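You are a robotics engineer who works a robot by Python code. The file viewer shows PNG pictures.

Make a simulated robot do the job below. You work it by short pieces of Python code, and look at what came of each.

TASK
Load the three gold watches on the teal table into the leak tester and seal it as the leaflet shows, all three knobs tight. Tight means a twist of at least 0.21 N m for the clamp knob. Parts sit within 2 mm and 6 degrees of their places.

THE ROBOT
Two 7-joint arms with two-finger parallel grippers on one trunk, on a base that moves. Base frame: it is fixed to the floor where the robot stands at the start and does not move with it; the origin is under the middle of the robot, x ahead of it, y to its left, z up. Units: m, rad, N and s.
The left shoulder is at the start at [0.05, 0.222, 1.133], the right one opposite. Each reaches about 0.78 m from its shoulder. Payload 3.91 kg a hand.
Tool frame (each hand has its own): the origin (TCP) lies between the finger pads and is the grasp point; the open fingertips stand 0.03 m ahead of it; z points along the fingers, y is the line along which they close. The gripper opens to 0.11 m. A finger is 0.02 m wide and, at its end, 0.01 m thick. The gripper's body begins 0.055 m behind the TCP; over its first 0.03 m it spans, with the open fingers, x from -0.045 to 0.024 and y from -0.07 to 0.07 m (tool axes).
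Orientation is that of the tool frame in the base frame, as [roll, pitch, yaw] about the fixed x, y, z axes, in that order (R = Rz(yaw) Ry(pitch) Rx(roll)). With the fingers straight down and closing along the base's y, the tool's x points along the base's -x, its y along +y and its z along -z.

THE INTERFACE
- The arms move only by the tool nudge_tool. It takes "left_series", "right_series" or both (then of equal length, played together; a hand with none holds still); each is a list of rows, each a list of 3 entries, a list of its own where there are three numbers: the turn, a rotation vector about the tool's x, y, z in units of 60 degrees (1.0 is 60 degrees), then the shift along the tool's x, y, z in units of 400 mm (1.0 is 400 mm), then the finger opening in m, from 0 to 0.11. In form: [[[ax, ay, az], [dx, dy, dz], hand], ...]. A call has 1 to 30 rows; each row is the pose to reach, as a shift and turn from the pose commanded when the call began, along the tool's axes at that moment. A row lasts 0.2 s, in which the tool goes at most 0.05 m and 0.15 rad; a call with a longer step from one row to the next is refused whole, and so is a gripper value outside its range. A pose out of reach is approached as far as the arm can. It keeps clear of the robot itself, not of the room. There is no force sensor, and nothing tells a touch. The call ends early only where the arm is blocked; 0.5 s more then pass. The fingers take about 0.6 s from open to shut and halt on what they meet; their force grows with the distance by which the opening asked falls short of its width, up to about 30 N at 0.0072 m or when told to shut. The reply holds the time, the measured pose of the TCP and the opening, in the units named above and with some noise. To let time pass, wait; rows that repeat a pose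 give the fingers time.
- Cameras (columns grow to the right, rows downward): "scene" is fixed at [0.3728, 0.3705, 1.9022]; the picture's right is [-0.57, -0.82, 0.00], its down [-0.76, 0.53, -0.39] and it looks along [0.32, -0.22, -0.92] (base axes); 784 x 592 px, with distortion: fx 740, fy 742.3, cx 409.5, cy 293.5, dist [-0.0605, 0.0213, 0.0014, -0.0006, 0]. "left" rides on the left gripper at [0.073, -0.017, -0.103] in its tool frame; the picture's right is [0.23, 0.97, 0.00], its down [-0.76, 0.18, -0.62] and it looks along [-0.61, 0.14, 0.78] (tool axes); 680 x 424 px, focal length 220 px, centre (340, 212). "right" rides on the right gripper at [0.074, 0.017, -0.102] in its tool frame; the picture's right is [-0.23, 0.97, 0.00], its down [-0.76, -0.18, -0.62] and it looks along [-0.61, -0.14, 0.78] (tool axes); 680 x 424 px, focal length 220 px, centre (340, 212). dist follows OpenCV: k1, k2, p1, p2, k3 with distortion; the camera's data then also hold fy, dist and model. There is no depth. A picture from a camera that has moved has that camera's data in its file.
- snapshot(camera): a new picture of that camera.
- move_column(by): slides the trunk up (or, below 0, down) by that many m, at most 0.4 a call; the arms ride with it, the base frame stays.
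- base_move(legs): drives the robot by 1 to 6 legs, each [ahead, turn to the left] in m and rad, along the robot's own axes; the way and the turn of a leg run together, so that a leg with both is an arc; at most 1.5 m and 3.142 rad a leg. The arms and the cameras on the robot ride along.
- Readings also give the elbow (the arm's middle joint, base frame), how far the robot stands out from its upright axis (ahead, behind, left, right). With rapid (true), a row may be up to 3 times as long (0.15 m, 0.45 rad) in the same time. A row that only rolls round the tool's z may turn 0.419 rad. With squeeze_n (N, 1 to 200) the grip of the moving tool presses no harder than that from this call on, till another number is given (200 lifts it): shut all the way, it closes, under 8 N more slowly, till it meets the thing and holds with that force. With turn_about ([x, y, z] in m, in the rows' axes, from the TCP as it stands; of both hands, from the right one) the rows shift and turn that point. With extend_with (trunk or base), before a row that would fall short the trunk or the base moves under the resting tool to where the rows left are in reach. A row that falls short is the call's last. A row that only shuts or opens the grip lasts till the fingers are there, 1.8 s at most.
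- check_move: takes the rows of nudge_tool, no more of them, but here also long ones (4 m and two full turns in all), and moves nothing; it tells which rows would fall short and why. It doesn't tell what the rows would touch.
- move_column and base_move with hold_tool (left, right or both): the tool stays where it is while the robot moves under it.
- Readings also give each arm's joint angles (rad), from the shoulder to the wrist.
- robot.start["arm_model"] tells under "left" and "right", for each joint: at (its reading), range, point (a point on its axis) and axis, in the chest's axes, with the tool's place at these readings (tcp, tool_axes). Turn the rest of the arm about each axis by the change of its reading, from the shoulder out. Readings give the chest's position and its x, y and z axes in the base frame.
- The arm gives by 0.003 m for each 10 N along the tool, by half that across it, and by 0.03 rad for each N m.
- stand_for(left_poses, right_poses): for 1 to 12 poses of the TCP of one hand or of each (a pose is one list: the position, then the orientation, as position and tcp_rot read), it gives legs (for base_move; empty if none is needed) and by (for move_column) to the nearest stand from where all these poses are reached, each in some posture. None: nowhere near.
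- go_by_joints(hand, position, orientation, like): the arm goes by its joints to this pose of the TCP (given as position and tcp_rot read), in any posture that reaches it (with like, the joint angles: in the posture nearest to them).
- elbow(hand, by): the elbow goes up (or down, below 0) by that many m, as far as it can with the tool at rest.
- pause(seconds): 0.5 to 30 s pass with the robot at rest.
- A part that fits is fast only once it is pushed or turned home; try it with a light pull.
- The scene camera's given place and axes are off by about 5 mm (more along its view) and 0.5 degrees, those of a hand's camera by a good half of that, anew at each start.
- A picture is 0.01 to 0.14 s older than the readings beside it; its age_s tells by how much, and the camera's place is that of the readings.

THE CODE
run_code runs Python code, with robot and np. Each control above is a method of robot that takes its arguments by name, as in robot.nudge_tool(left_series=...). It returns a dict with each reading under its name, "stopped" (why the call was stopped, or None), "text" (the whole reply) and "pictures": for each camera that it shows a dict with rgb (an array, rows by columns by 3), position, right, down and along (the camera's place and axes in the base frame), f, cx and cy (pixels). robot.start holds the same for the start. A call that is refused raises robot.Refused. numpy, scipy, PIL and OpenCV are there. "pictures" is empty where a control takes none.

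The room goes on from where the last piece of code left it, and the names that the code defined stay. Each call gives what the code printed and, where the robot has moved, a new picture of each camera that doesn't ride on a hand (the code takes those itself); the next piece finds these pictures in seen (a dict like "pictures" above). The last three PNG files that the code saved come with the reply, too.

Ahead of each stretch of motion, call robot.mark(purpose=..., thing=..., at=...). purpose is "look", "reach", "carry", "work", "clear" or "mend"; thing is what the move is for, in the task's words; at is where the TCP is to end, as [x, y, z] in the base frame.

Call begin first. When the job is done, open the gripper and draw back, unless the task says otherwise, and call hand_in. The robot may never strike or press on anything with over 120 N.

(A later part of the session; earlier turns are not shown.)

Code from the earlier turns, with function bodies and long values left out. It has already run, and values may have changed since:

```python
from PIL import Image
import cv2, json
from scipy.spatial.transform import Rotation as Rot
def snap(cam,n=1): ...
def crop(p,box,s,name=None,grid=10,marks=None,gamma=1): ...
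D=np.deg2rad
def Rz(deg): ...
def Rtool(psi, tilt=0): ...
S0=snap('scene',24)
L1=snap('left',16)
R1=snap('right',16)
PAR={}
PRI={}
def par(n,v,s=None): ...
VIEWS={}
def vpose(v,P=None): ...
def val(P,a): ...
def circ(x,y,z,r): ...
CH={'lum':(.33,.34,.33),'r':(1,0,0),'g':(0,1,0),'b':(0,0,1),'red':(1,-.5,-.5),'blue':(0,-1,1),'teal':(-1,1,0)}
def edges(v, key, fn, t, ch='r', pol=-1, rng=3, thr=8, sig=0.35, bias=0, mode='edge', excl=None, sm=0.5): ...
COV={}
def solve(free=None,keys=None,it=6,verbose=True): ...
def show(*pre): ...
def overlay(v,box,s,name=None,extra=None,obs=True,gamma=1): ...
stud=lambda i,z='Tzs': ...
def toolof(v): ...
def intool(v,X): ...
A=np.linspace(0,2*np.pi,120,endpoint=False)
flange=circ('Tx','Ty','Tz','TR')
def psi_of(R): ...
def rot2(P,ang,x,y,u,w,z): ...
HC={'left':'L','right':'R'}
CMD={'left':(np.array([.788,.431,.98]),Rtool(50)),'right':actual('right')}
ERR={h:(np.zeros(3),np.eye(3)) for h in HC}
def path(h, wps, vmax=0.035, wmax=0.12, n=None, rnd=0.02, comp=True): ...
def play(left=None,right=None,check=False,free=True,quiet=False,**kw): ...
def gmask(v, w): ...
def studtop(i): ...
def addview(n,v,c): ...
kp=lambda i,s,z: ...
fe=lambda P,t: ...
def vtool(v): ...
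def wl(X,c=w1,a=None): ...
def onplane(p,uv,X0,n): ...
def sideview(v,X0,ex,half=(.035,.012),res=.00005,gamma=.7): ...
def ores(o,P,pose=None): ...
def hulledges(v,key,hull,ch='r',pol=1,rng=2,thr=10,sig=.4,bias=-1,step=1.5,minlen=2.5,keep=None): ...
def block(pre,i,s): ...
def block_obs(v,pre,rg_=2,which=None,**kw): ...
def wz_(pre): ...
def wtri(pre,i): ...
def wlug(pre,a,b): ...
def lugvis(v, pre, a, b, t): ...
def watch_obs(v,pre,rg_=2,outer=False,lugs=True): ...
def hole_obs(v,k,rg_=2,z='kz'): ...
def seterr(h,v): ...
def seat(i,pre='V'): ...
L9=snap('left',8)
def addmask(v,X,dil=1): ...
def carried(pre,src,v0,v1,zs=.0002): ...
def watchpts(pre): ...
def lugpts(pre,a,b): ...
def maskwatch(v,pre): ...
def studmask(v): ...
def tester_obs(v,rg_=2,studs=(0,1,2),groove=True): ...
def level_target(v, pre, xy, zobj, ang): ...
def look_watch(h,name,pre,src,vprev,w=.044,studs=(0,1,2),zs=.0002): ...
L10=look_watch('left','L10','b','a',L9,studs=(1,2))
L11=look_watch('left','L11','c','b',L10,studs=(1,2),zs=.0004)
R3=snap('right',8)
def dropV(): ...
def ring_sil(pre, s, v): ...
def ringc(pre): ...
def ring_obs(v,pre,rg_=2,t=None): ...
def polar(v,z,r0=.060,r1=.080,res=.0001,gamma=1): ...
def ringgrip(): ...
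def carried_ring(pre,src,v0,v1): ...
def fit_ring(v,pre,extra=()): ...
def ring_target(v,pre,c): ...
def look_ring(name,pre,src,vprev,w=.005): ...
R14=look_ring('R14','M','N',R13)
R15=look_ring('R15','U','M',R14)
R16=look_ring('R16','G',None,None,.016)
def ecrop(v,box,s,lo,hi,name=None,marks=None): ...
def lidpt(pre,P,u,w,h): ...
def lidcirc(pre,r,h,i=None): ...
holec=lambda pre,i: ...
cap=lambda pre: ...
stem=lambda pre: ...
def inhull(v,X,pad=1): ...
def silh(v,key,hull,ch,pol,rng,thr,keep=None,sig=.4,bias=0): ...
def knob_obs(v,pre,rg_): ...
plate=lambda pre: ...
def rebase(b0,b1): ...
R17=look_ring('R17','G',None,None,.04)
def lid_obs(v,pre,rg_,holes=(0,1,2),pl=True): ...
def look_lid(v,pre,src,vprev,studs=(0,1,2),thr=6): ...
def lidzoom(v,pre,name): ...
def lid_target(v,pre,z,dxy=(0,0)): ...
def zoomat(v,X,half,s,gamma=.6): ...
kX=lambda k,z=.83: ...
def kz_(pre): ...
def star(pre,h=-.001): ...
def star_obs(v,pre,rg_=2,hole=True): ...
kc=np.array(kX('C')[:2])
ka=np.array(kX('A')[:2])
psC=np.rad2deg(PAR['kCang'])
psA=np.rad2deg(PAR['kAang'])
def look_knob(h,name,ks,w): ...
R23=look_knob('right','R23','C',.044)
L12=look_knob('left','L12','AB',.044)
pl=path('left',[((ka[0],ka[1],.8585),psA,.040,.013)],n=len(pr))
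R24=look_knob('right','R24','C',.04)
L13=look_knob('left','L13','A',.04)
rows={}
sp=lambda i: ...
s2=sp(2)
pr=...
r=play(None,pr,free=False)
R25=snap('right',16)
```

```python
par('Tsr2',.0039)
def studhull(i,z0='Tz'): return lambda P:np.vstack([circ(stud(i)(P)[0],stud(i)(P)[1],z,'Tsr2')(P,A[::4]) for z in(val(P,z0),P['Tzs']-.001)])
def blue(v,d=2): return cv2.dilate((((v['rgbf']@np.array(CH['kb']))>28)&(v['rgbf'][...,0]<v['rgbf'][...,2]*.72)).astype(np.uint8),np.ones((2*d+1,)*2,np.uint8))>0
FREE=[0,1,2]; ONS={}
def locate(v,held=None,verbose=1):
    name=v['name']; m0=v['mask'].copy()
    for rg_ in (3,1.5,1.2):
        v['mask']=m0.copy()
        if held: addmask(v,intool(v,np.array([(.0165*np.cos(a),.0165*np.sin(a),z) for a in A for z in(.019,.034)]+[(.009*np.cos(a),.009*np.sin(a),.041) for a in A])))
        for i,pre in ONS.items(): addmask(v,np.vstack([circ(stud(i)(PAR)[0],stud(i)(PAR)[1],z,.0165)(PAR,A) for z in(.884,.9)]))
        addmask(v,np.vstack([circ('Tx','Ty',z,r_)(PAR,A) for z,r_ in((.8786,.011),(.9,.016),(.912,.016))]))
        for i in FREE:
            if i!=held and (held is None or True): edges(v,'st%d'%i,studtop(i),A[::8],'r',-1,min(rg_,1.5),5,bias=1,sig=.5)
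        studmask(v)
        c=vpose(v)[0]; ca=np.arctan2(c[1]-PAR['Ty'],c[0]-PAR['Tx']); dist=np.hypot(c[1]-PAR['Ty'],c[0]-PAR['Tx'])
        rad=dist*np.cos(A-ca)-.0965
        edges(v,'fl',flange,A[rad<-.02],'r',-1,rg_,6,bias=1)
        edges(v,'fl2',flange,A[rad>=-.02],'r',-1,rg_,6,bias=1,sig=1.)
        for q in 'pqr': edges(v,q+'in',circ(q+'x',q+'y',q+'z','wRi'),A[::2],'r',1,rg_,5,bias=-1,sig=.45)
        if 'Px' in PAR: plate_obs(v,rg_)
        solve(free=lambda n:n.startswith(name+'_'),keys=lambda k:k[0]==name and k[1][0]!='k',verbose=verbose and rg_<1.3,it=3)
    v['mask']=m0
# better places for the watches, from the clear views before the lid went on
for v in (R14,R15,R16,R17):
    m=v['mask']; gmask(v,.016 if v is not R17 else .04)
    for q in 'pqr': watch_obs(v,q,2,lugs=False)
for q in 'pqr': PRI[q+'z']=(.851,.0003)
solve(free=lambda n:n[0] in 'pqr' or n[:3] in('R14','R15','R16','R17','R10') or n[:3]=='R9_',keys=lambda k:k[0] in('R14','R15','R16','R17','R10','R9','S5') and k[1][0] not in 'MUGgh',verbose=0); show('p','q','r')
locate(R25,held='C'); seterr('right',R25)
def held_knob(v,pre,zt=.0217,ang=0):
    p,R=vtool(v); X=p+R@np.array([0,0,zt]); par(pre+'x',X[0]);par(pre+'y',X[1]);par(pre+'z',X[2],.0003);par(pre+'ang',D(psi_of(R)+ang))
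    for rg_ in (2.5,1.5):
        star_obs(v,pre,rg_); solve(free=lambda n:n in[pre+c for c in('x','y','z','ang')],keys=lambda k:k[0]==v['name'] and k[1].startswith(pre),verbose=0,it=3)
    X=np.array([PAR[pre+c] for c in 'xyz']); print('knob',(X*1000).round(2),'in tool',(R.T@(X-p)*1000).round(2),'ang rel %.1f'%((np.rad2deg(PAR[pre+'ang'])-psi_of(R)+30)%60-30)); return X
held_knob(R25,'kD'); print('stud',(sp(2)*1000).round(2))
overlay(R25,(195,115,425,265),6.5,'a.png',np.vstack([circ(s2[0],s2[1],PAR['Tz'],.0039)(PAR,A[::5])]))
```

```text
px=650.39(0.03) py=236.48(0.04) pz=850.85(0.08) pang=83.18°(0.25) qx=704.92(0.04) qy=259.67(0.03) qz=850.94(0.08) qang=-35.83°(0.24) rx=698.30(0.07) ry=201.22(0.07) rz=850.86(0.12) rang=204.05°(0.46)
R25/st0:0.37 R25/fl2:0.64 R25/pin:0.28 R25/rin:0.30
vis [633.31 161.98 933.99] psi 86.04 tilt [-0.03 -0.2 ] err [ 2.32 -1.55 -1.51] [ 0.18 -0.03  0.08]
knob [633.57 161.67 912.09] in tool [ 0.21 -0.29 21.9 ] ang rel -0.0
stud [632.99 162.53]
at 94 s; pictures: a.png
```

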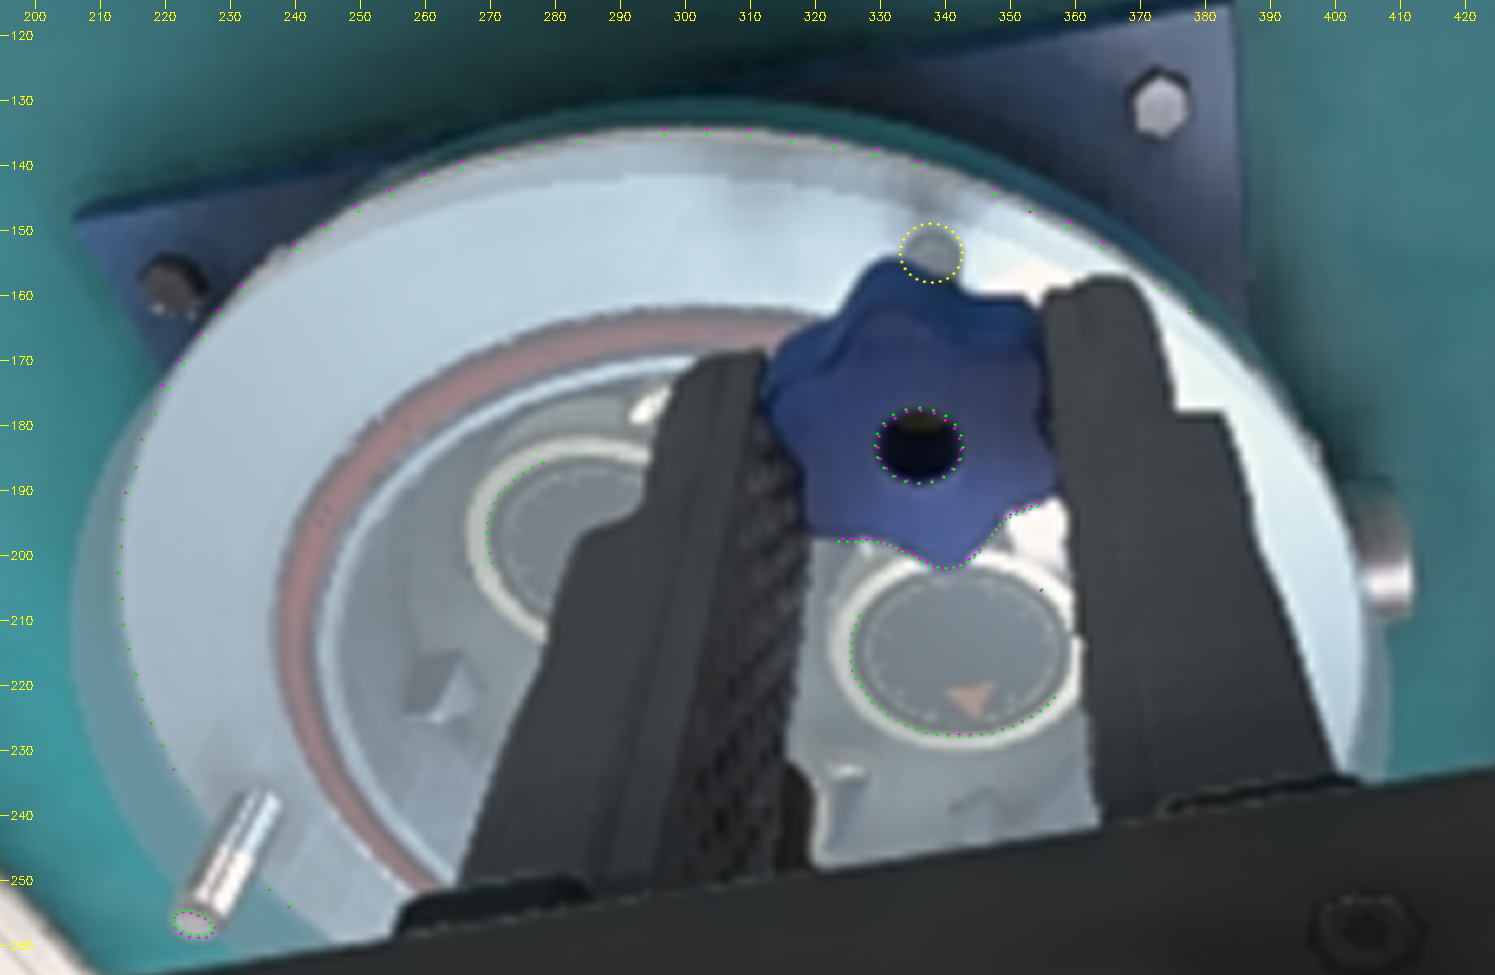

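```python
par('Px',.0875);par('Pz',.825);par('Pz0',.819,.0005)
def pbox(P):
    V=np.array([(a*P['Px'],b*P['Px'],z) for a in(-1,1) for b in(-1,1) for z in(P['Pz'],P['Pz0'])]); return rot2(P,'Tang','Tx','Ty',V[:,0],V[:,1],V[:,2])
CH['pl']=(0,-1,1)
def plate_obs(v,rg_):
    X=np.vstack([circ('Tx','Ty',z,.0985)(PAR,A) for z in(.853,.879)]); a=inhull(v,X,3)
    V=np.array([(-u,w,z) for u in(.085,.115) for w in(-.014,.014) for z in(.828,.856)]); b=inhull(v,rot2(PAR,'Tang','Tx','Ty',V[:,0],V[:,1],V[:,2]),2)
    return hulledges(v,'plate',pbox,'pl',-1,rg_,2.5,bias=0,step=3,minlen=10,keep=lambda m,n:~a(m)&~b(m),sig=.45)
for v in (L9,L10,L11): gmask(v,.044)
locate(L12,verbose=0); locate(R23,verbose=0)
for rg_ in (4,2,1.5):
    print([plate_obs(v,rg_) for v in (S0,L1,R1,R3,L9,L10,L11,L12,R23,R17,R25)])
    solve(free=lambda n:n[0]=='P',keys=lambda k:k[1]=='plate',verbose=2*(rg_<2),it=3)
show('P')
locate(R25,held='C',verbose=2); seterr('right',R25); X=held_knob(R25,'kD'); print('stud',(sp(2)*1000).round(2))
overlay(R25,(195,105,425,265),6.5,'a.png',np.vstack([circ(s2[0],s2[1],PAR['Tz'],.0039)(PAR,A[::5])]))
```

```text
[40, 42, 26, 102, 56, 60, 62, 51, 85, 11, 59]
[40, 44, 26, 102, 58, 60, 63, 51, 85, 12, 60]
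[40, 44, 26, 102, 58, 60, 64, 51, 85, 12, 59]
L12/plate:0.47 R23/plate:0.34 S0/plate:0.13 L1/plate:0.33 R1/plate:0.12 R3/plate:0.27 L9/plate:0.33 L10/plate:0.37 L11/plate:0.32 R17/plate:0.18 R25/plate:0.22
Px=88.11(0.03) Pz=824.65(0.14) Pz0=819.81(0.08)
R25/st0:0.31 R25/fl2:0.79 R25/rin:0.32
vis [633.27 161.85 933.99] psi 86.07 tilt [-0.03 -0.2 ] err [ 2.28 -1.68 -1.51] [ 0.18 -0.04  0.11]
knob [633.54 161.54 912.09] in tool [ 0.21 -0.29 21.9 ] ang rel -0.0
stud [632.99 162.53]
at 94 s; pictures: a.png
```

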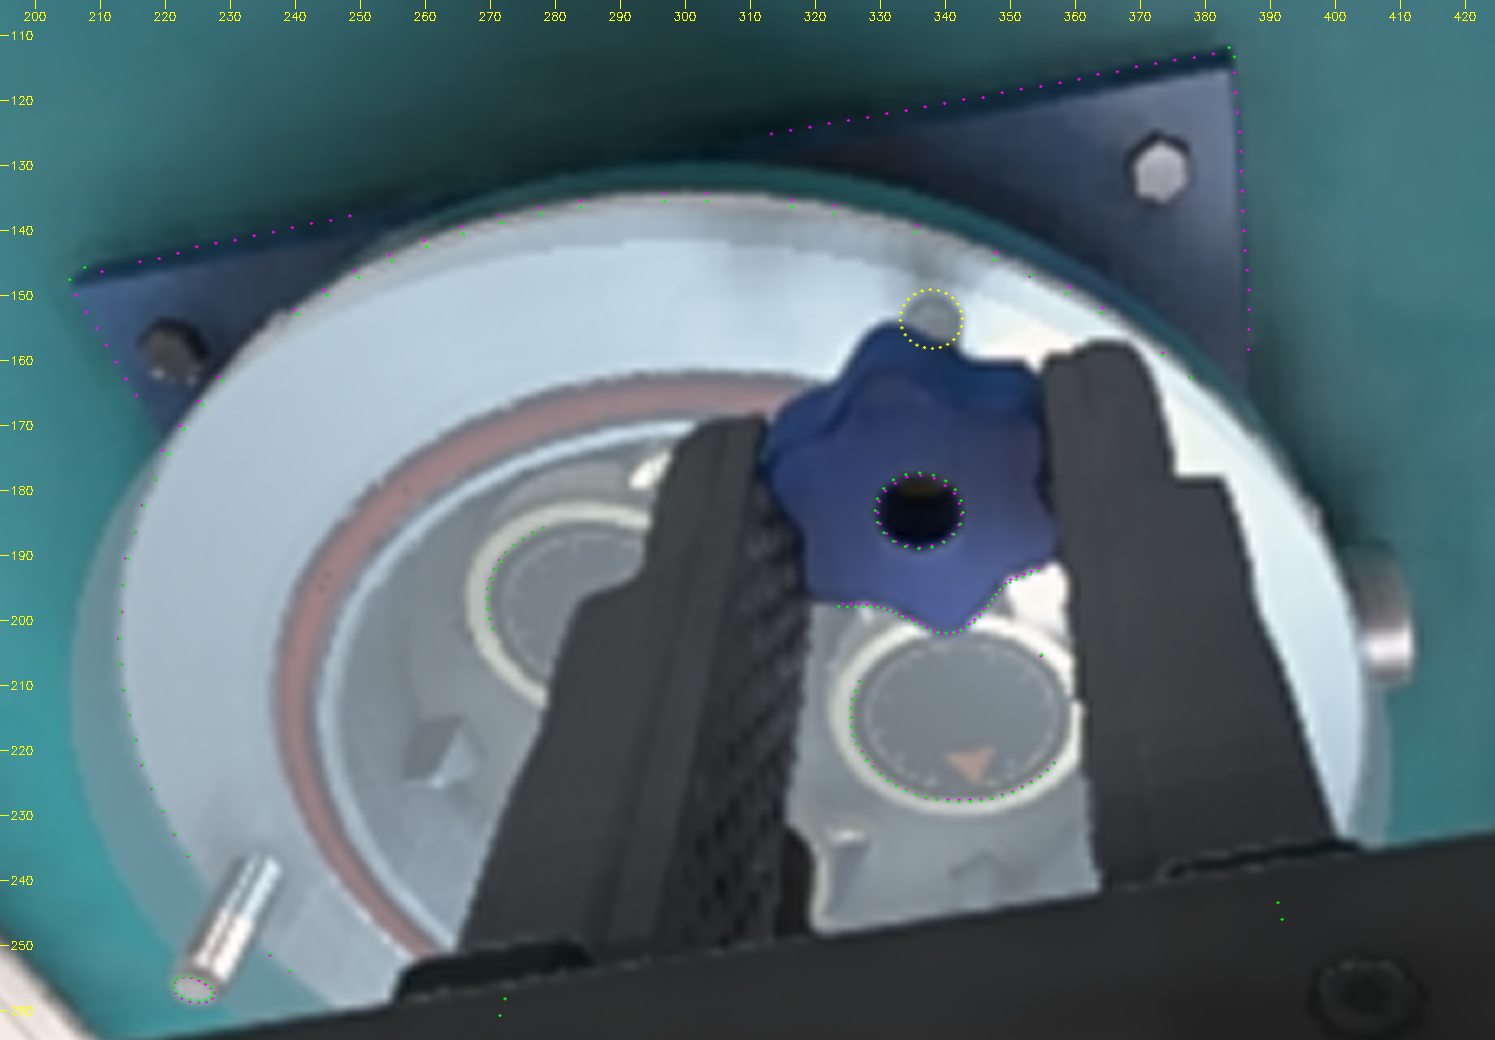

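```python
def knob_target(v,pre,i,ztop,ps=None):
    p,R=vtool(v); Xt=R.T@(np.array([PAR[pre+c] for c in 'xyz'])-p); ps=psi_of(R) if ps is None else ps
    return np.r_[sp(i),ztop]-Rtool(ps)@Xt,ps
t1,ps=knob_target(R25,'kD',2,.9095); t2,_=knob_target(R25,'kD',2,.902)
r=play(None,path('right',[(t1,ps,0,.002),(t2,ps,0,.003)]),free=False)
VN=[26]
def look_on(h,i,held=True,w=.027,ang=0,box=None,nm=None):
    name=HC[h]+str(VN[0]); VN[0]+=1; v=snap(h,8); addview(name,v,HC[h]); gmask(v,w)
    fr=FREE[:]; 
    if i in FREE: FREE.remove(i)
    locate(v,held='x' if held else None,verbose=1); FREE[:]=fr
    p,R=vtool(v); print(name,'tool',(p*1000).round(2),'psi %.2f'%psi_of(R),'tilt',np.rad2deg(R[:2,2]).round(2),'vs cmd',((p-CMD[h][0]-ERR[h][0])*1000).round(2),np.rad2deg(Rot.from_matrix(R@(ERR[h][1]@CMD[h][1]).T).as_rotvec()).round(2))
    if held: held_knob(v,'kD',ang=ang)
    return v
V=look_on('right',2)
overlay(V,(195,105,425,265),6.5,'a.png')
```

```text
t=95.4 right n=6 [633.01 164.12 924.5 ] psi 86.08 tilt [-0.01 -0.08] err [ 2.57 -0.33 -0.92] [ 0.1  -0.03  0.11] w 0.0268 [ 1.5   0.6  -1.62  2.34 -1.67  1.55 -2.72] read [ 0.2 -0.8 -1.8]
R26/fl2:0.76 R26/rin:0.27
R26 tool [632.57 163.23 924.44] psi 86.09 tilt [ 0.03 -0.24] vs cmd [-0.14  0.46  0.54] [-0.24 -0.03  0.02]
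knob [632.83 162.92 902.66] in tool [ 0.2  -0.25 21.79] ang rel -0.1
at 95 s; pictures: scene, a.png
```

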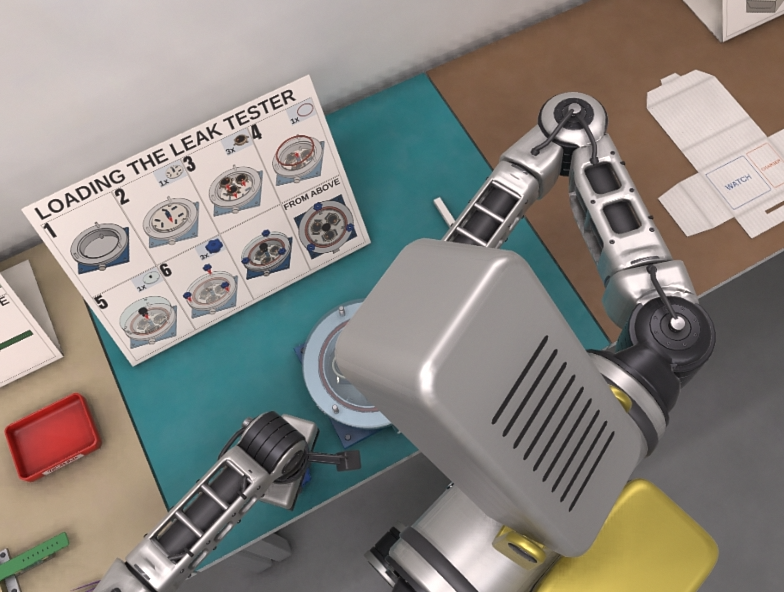

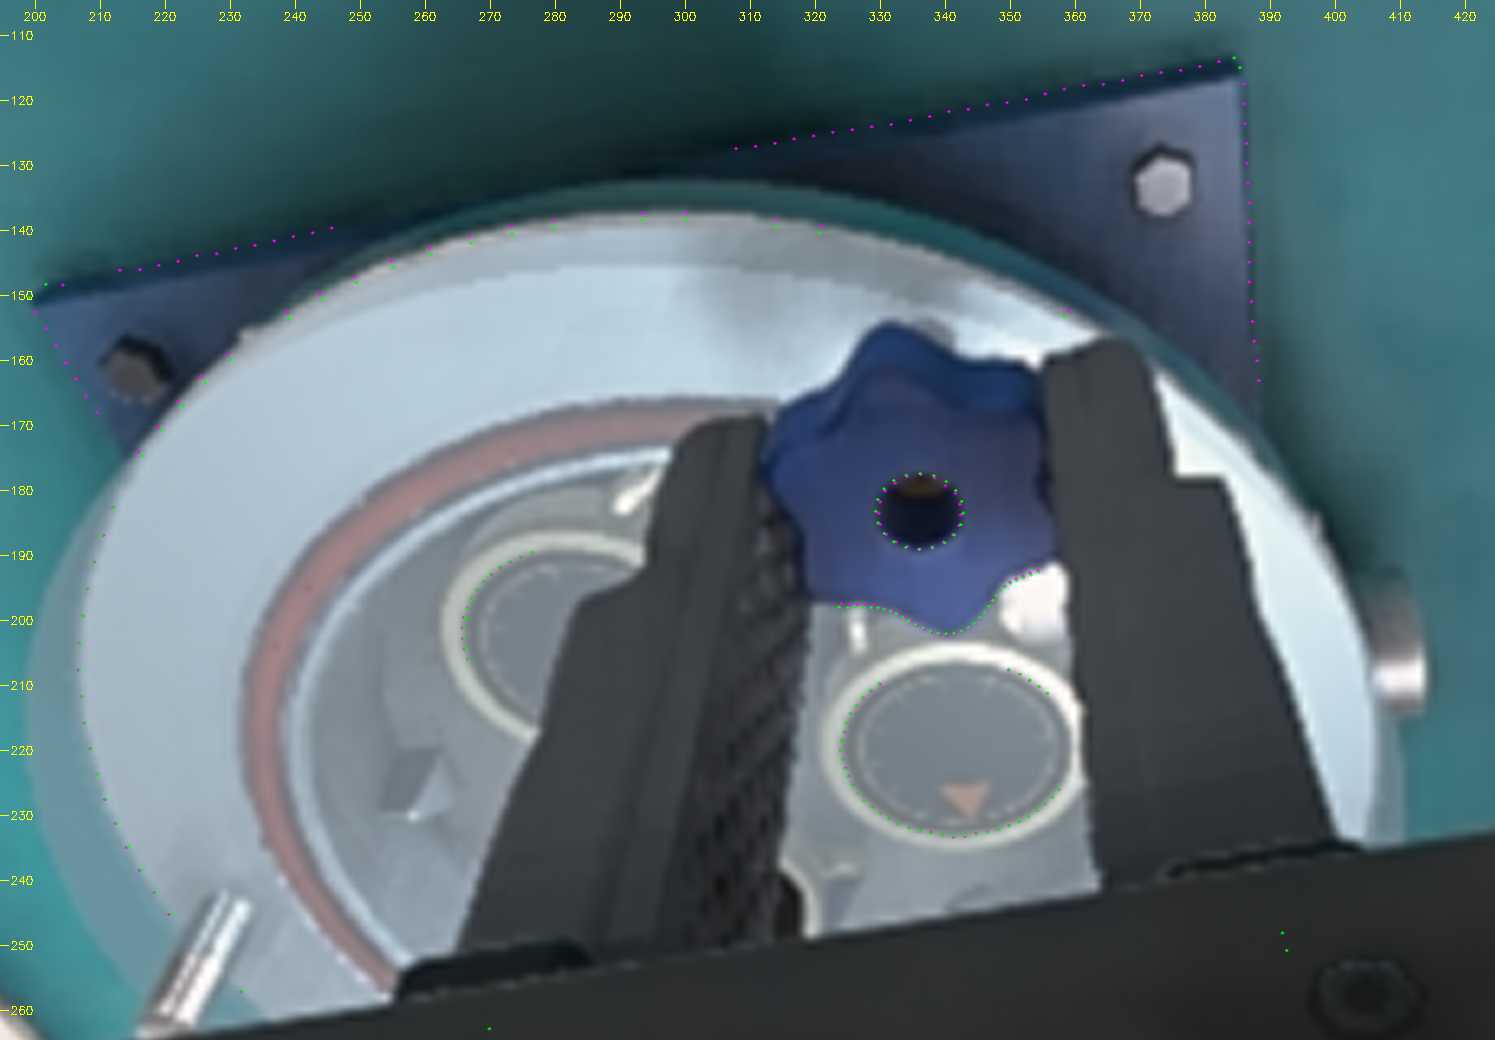

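```python
p,R=CMD['right']
r=play(None,[(p+[0,-.0002,-.002],R,0),(p+[0,-.0003,-.004],R,0),(p+[0,-.0003,-.004],R,0)],free=False)
V=look_on('right',2)
```

```text
t=96.1 right n=3 [633.57 164.52 923.44] psi 86.06 tilt [ 0.18 -0.02] err [3.13 0.37 2.03] [ 0.16 -0.22  0.09] w 0.0268 [ 1.5   0.6  -1.62  2.34 -1.68  1.55 -2.72] read [-1.2 -1.2 -2.1]
R27/fl2:0.52 R27/plate:0.29
R27 tool [632.65 163.94 922.9 ] psi 86.00 tilt [ 0.17 -0.23] vs cmd [-0.07  1.47  3.  ] [-0.23 -0.17 -0.07]
knob [633.16 163.91 900.8 ] in tool [-0.09 -0.44 22.1 ] ang rel 3.1
at 96 s; pictures: scene
```

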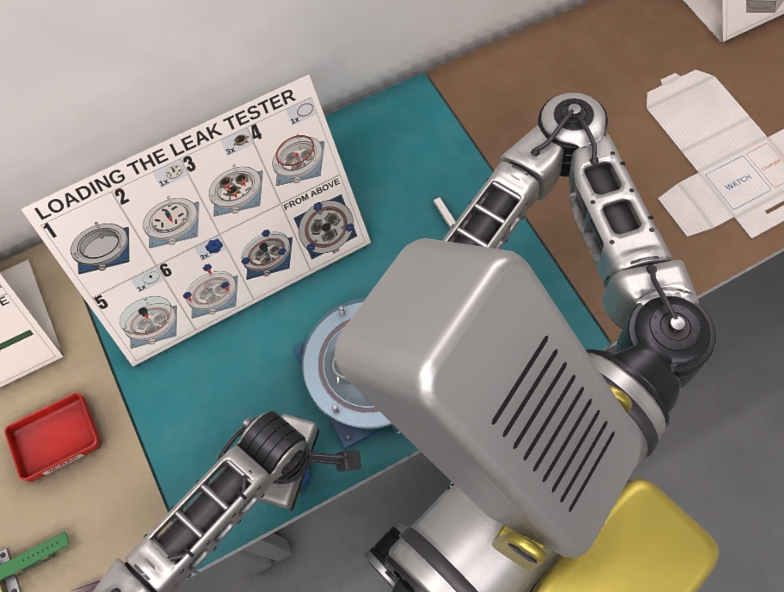

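```python
V27=V; V=look_on('right',2)
Image.fromarray(np.hstack([crop(VIEWS['R26'],(290,130,390,230),7.5),crop(V,(290,130,390,230),7.5)])).save('b.png')
overlay(V,(195,105,425,265),6.5,'a.png')
```

```text
R28/fl2:0.49 R28/plate:0.27
R28 tool [632.65 163.84 922.84] psi 86.10 tilt [ 0.22 -0.18] vs cmd [-0.07  1.38  2.94] [-0.18 -0.22  0.03]
knob [633.17 163.83 900.75] in tool [-0.09 -0.44 22.09] ang rel 3.1
at 96 s; pictures: b.png, a.png
```

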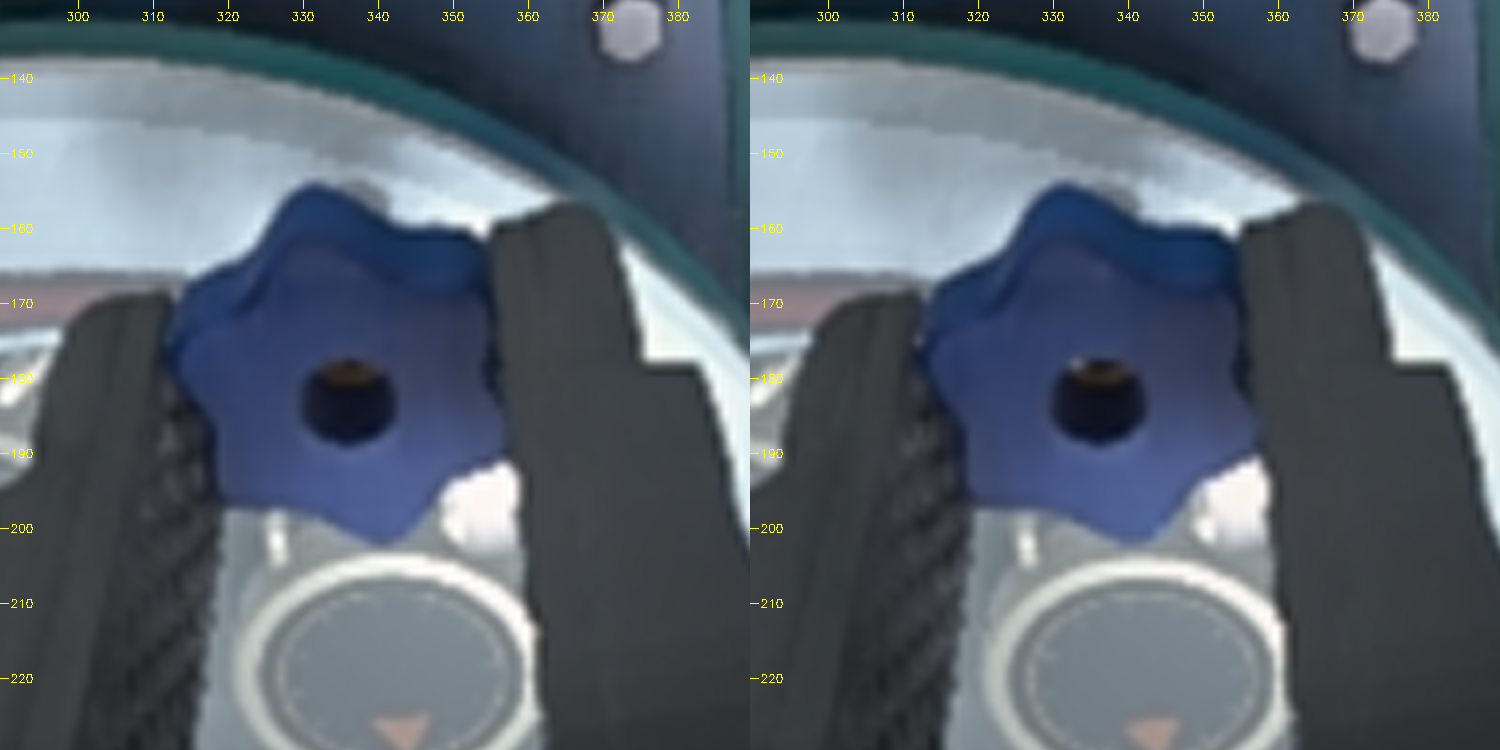

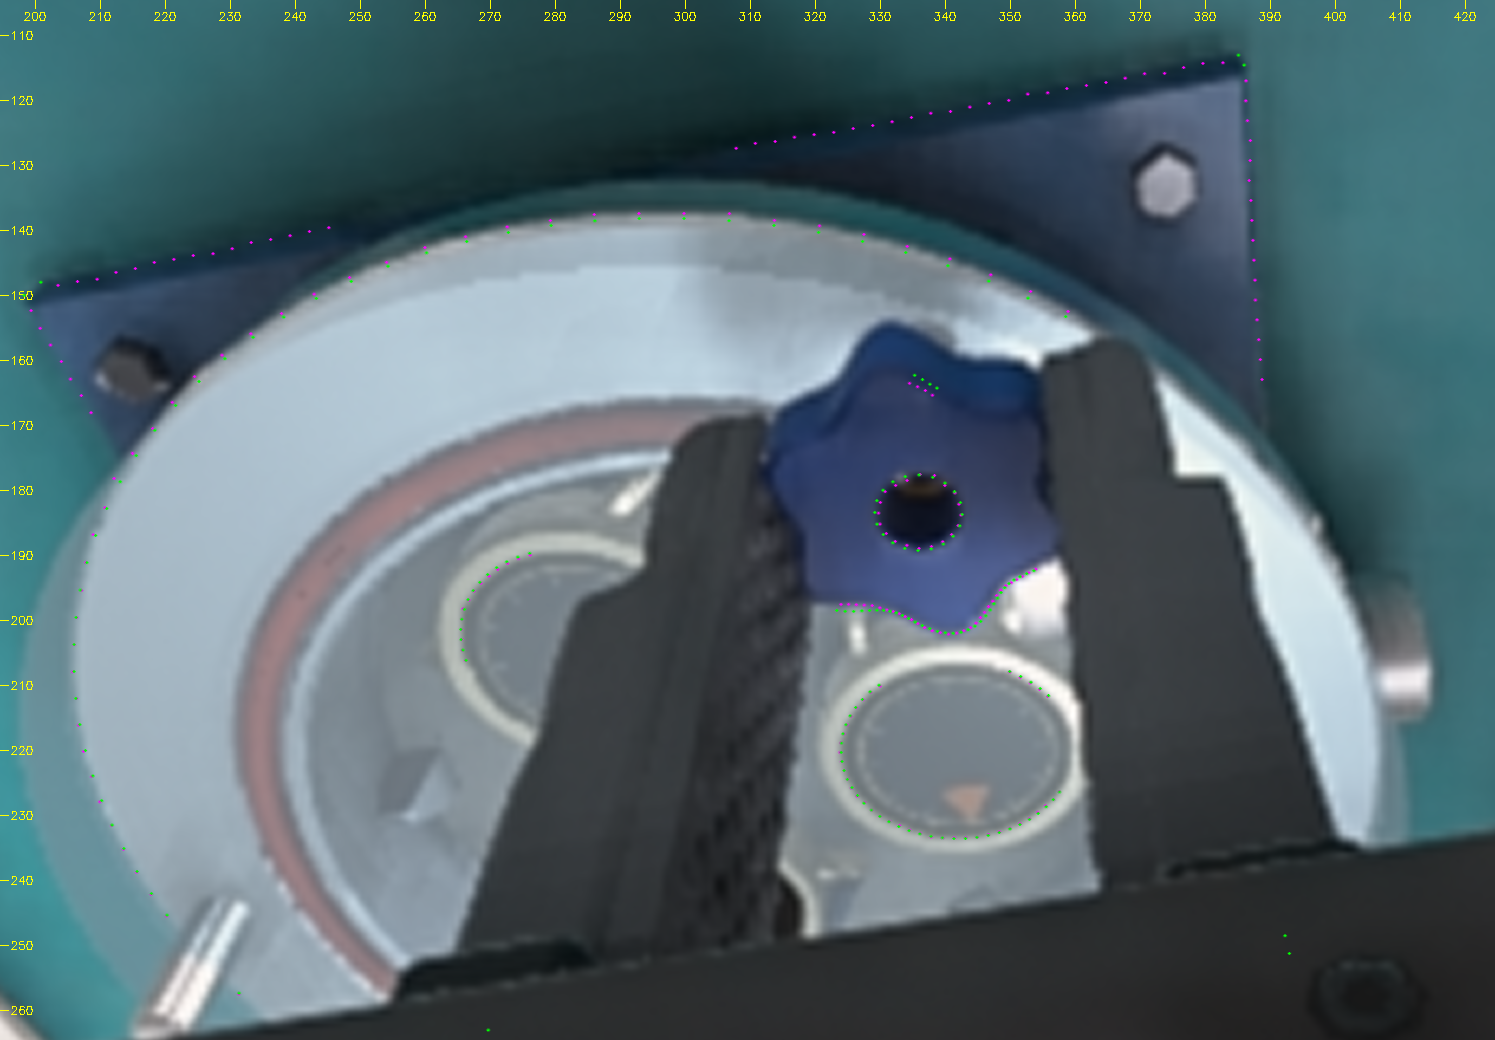

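```python
def turn(h,deg,step=18,dz=0,w=0,**kw):
    p,R=CMD[h]; n=int(np.ceil(abs(deg)/step))
    if n>2:
        v=np.ones(n+1); v[0]=v[-1]=.5; s=np.cumsum(v)/v.sum()
    else: s=np.arange(1,n+1)/n
    return play(**{h:[(p+np.array([0,0,dz*x]),R@Rz(deg*x),w) for x in s]},free=False,**kw)
robot.mark(purpose='work',thing='clamp knob (right stud)',at=[s2[0],s2[1],.9185])
r=turn('right',120)
V=look_on('right',2)
overlay(V,(130,0,560,265),3.5,'a.png')
```

```text
t=98.1 right n=8 [634.36 163.17 922.38] psi -33.59 tilt [ 0.18 -0.01] err [ 3.92 -0.98  0.97] [ 0.17 -0.21  0.45] w 0.0268 [ 1.4   0.61 -1.53  2.34 -1.72  1.62 -0.65] read [-2.1 -1.  -1.6]
R29/fl2:0.76 R29/pin:0.27 R29/plate:0.40
R29 tool [633.63 162.88 922.05] psi -33.47 tilt [ 0.16 -0.05] vs cmd [0.91 0.42 2.15] [-0.05 -0.16  0.45]
knob [633.36 162.73 900.15] in tool [ 0.21 -0.3  21.91] ang rel 0.3
at 98 s; pictures: scene, a.png
```

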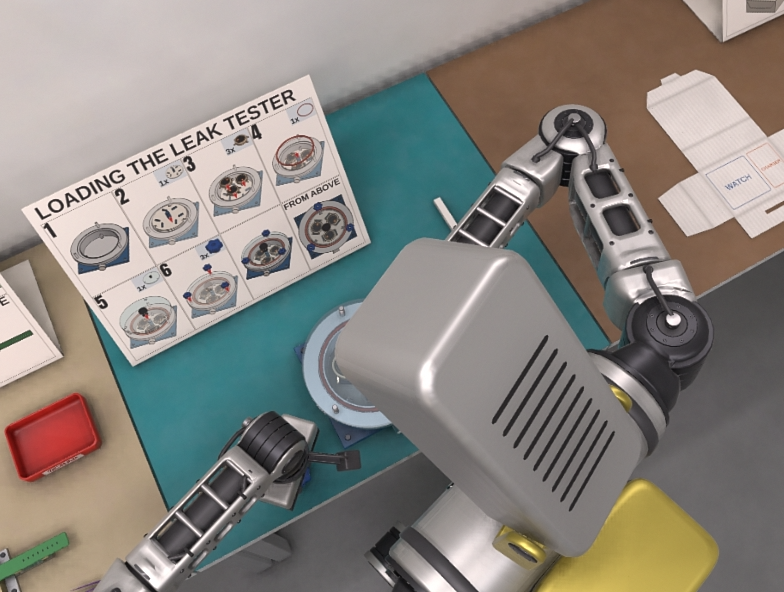

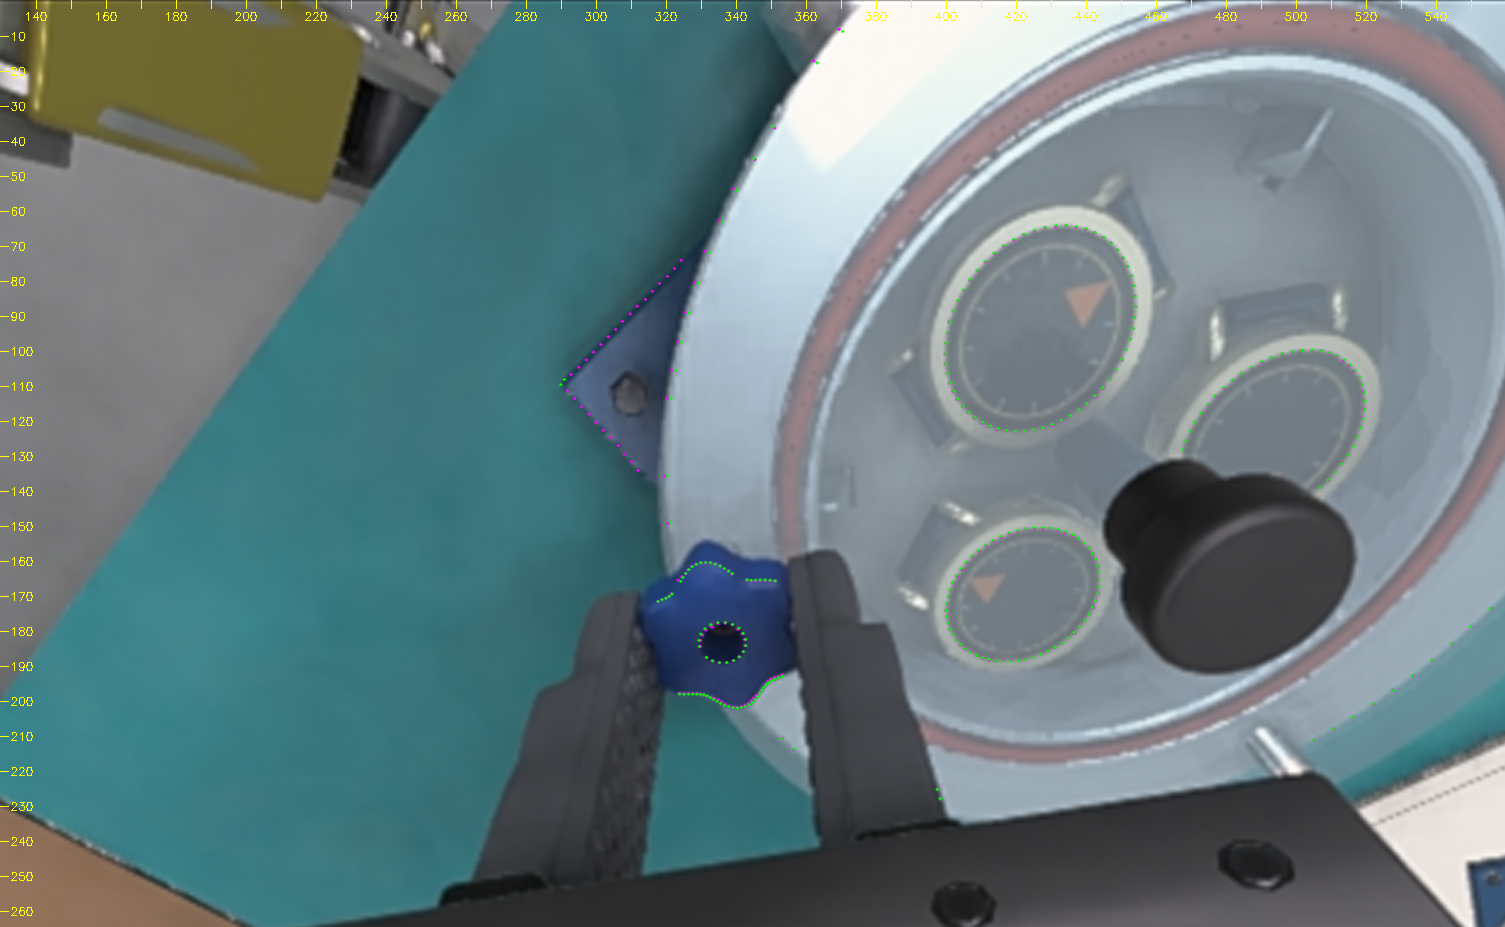

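```python
r=turn('right',100,step=16)
V=look_on('right',2)
```

```text
t=100.1 right n=8 [632.12 162.96 922.25] psi -133.31 tilt [-0.08 -0.09] err [ 1.69 -1.19  0.84] [0.09 0.05 0.72] w 0.0268 [ 1.32  0.6  -1.46  2.34 -1.74  1.69  1.08] read [-0.4 -0.9 -2.3]
R30/pin:0.29 R30/rin:0.25
R30 tool [632.98 162.81 922.26] psi -133.34 tilt [-0.   -0.21] vs cmd [0.26 0.34 2.36] [-0.21  0.    0.59]
knob [633.04 163.18 900.55] in tool [ 0.38 -0.27 21.7 ] ang rel 1.7
at 100 s; pictures: scene
```

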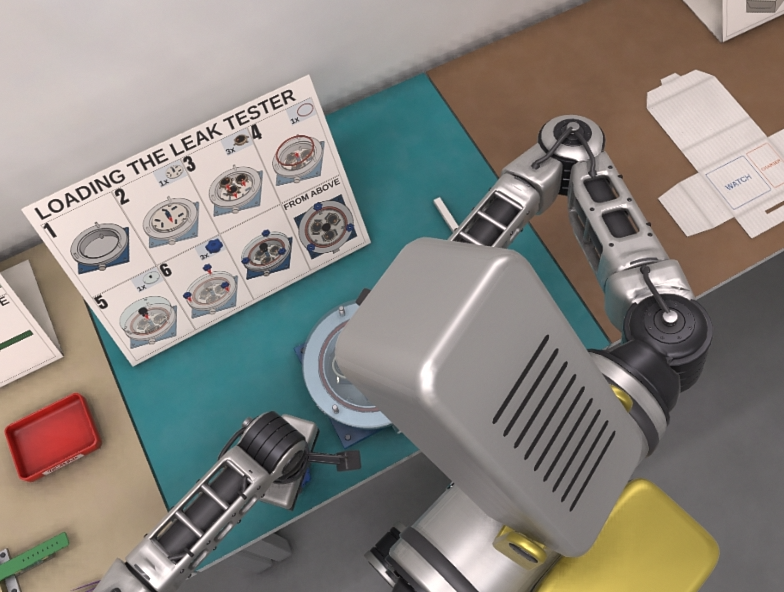

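```python
print(r['text'])
overlay(V,(130,0,560,265),3.5,'a.png')
show(V['name']+'_')
for n in ('R25','R26','R28','R29','R30'):
    v=VIEWS[n]; print(n,(toolof(v)[0]*1000).round(1),(vtool(v)[0]*1000).round(2),[round(COV[n+'_t%d'%i]*1000,2) for i in range(3)])
L14=snap('left',8); addview('L14',L14,'L'); gmask(L14,.027)
Image.fromarray(np.vstack([crop(L13,(0,0,300,200),4),crop(L14,(0,0,300,200),4)])).save('b.png')
```

```text
t: 100.1
left_position: [0.6091, 0.4044, 0.8582]
left_tcp_rot: [3.141, -0.005, -2.462]
left_gripper_width: 0.0269
left_joint angles: [1.306, 0.864, -1.679, 2.307, 1.241, -1.461, 1.972]
left_elbow: [0.513, 0.6742, 1.0853]
right_position: [0.6317, 0.1621, 0.92]
right_tcp_rot: [3.141, 0.0, 0.816]
right_gripper_width: 0.0268
right_joint angles: [1.321, 0.602, -1.464, 2.344, -1.745, 1.688, 1.084]
right_elbow: [0.705, -0.115, 1.0823]
right joints allow a turn about the tool's z of: [1.92, -4.014]
trunk travel left (down, up): [-0.382, 0.101]
robot x, y, heading: [0.3443, 0.1972, 0.182]
stands out: [0.37, 0.293, 0.497, 0.434]
chest position: [0.3447, 0.1998, 1.1412]
chest axes: [[0.9838, 0.1791, 0.0002], [-0.1791, 0.9838, -0.0001], [-0.0002, 0.0, 1.0]]
R30_t0=0.39(0.25) R30_r0=-0.00°(0.08) R30_t1=-0.48(0.23) R30_r1=0.09°(0.08) R30_t2=-0.39(0.19) R30_r2=0.11°(0.07)
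R25 [633.9 163.2 934.1] [633.27 161.85 933.99] [np.float64(0.34), np.float64(0.34), np.float64(0.21)]
R26 [633.  164.1 924.5] [632.57 163.23 924.44] [np.float64(0.33), np.float64(0.33), np.float64(0.21)]
R28 [633.6 164.5 923.4] [632.65 163.84 922.84] [np.float64(0.32), np.float64(0.32), np.float64(0.2)]
R29 [634.4 163.2 922.4] [633.63 162.88 922.05] [np.float64(0.2), np.float64(0.22), np.float64(0.2)]
R30 [632.1 163.  922.3] [632.98 162.81 922.26] [np.float64(0.25), np.float64(0.23), np.float64(0.19)]
at 100 s; pictures: a.png, b.png
```

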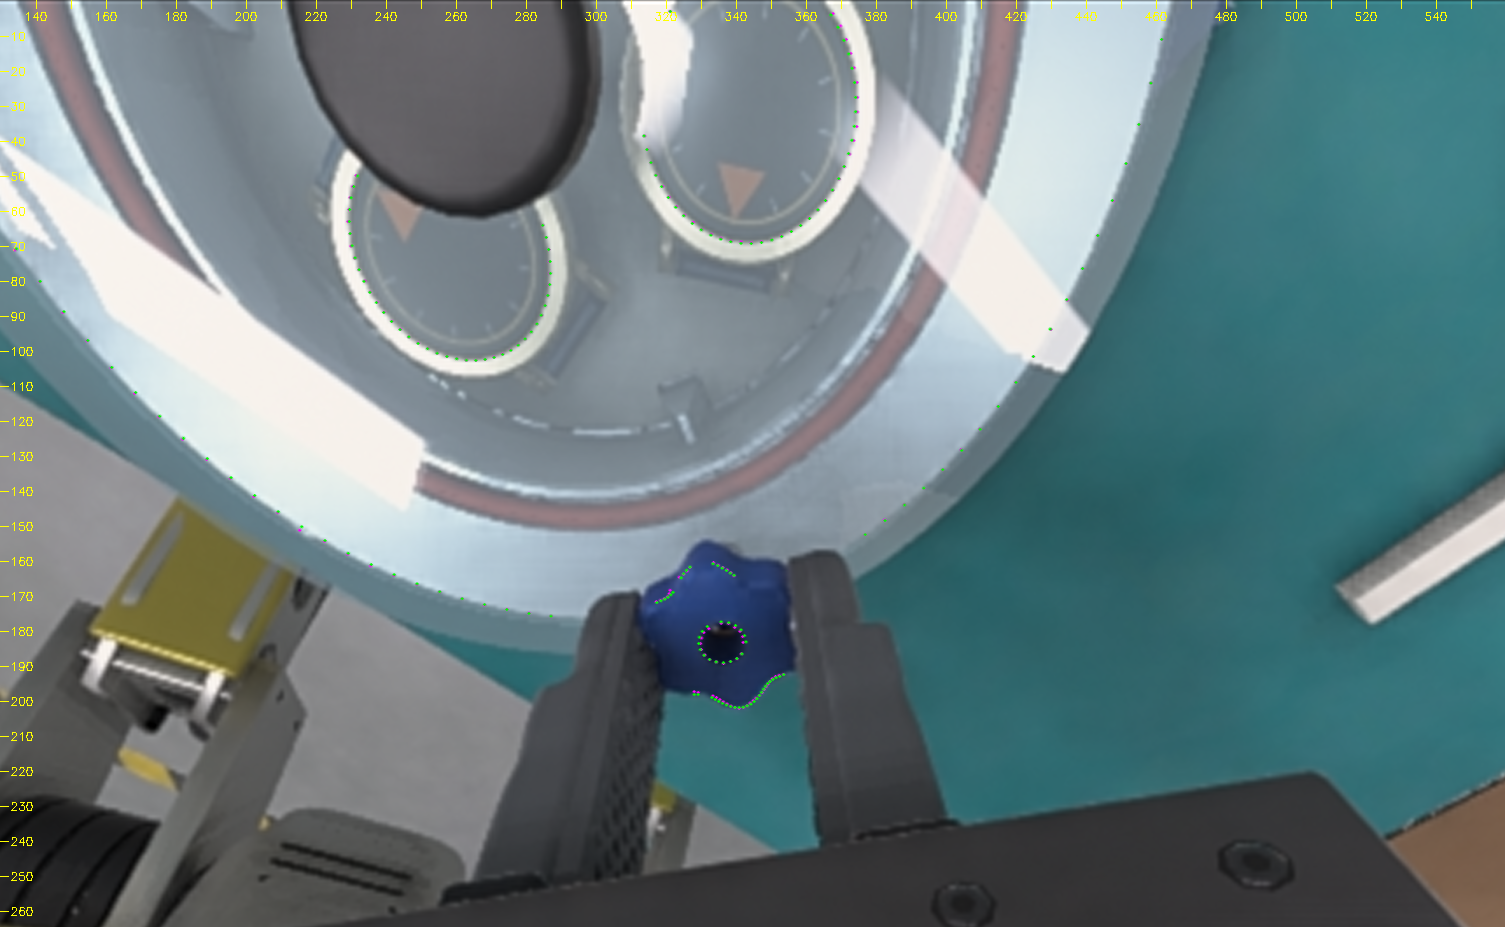

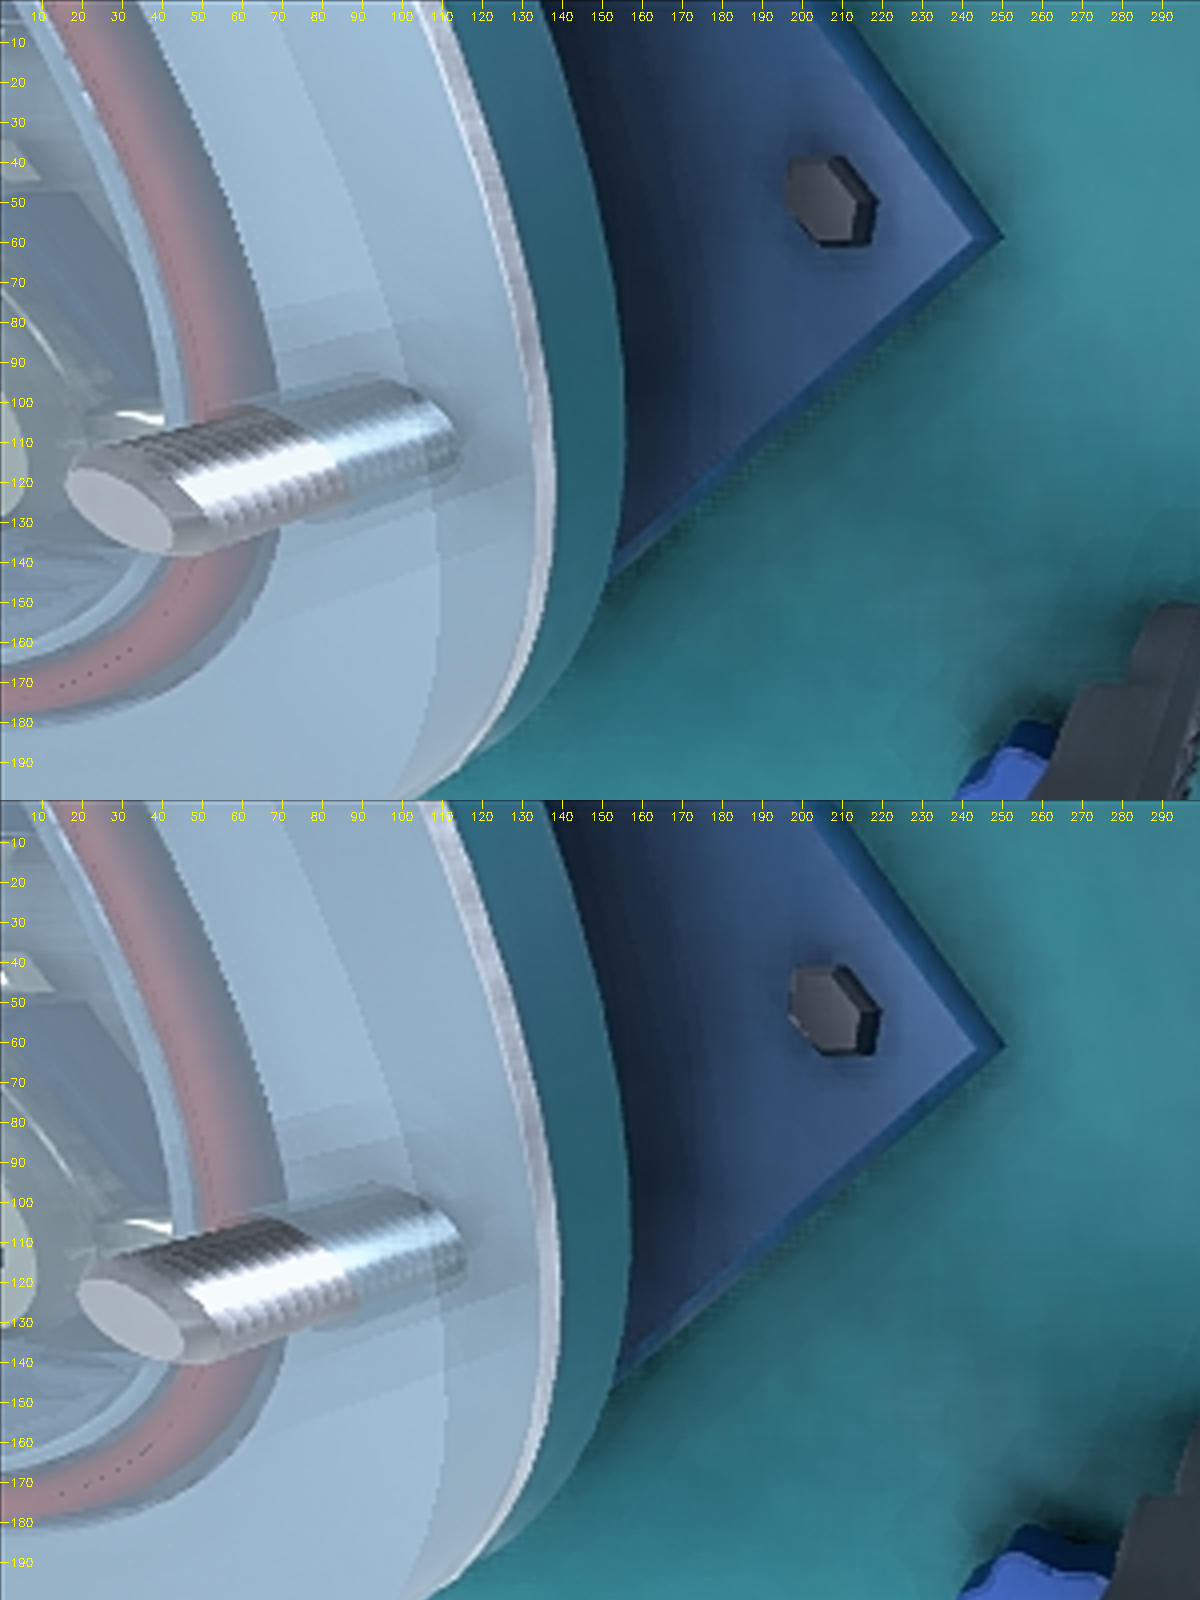

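```python
r=turn('right',100,step=16)
V=look_on('right',2)
overlay(V,(130,0,560,265),3.5,'a.png')
```

```text
t=102.0 right n=8 [632.5  165.18 922.08] psi 126.54 tilt [-0.05  0.29] err [2.06 1.03 0.66] [0.47 0.02 0.58] w 0.0268 [ 1.23  0.59 -1.36  2.34 -1.77  1.77  2.82] read [-1.2 -1.2 -1.6]
R31/st0:0.37 R31/fl2:0.79 R31/qin:0.39 R31/rin:0.35 R31/plate:0.34
R31 tool [632.39 163.4  921.62] psi 126.55 tilt [-0.07  0.06] vs cmd [-0.33  0.94  1.72] [0.06 0.07 0.48]
knob [632.5  163.7  899.55] in tool [-0.14 -0.28 22.07] ang rel -2.8
at 102 s; pictures: scene, a.png
```

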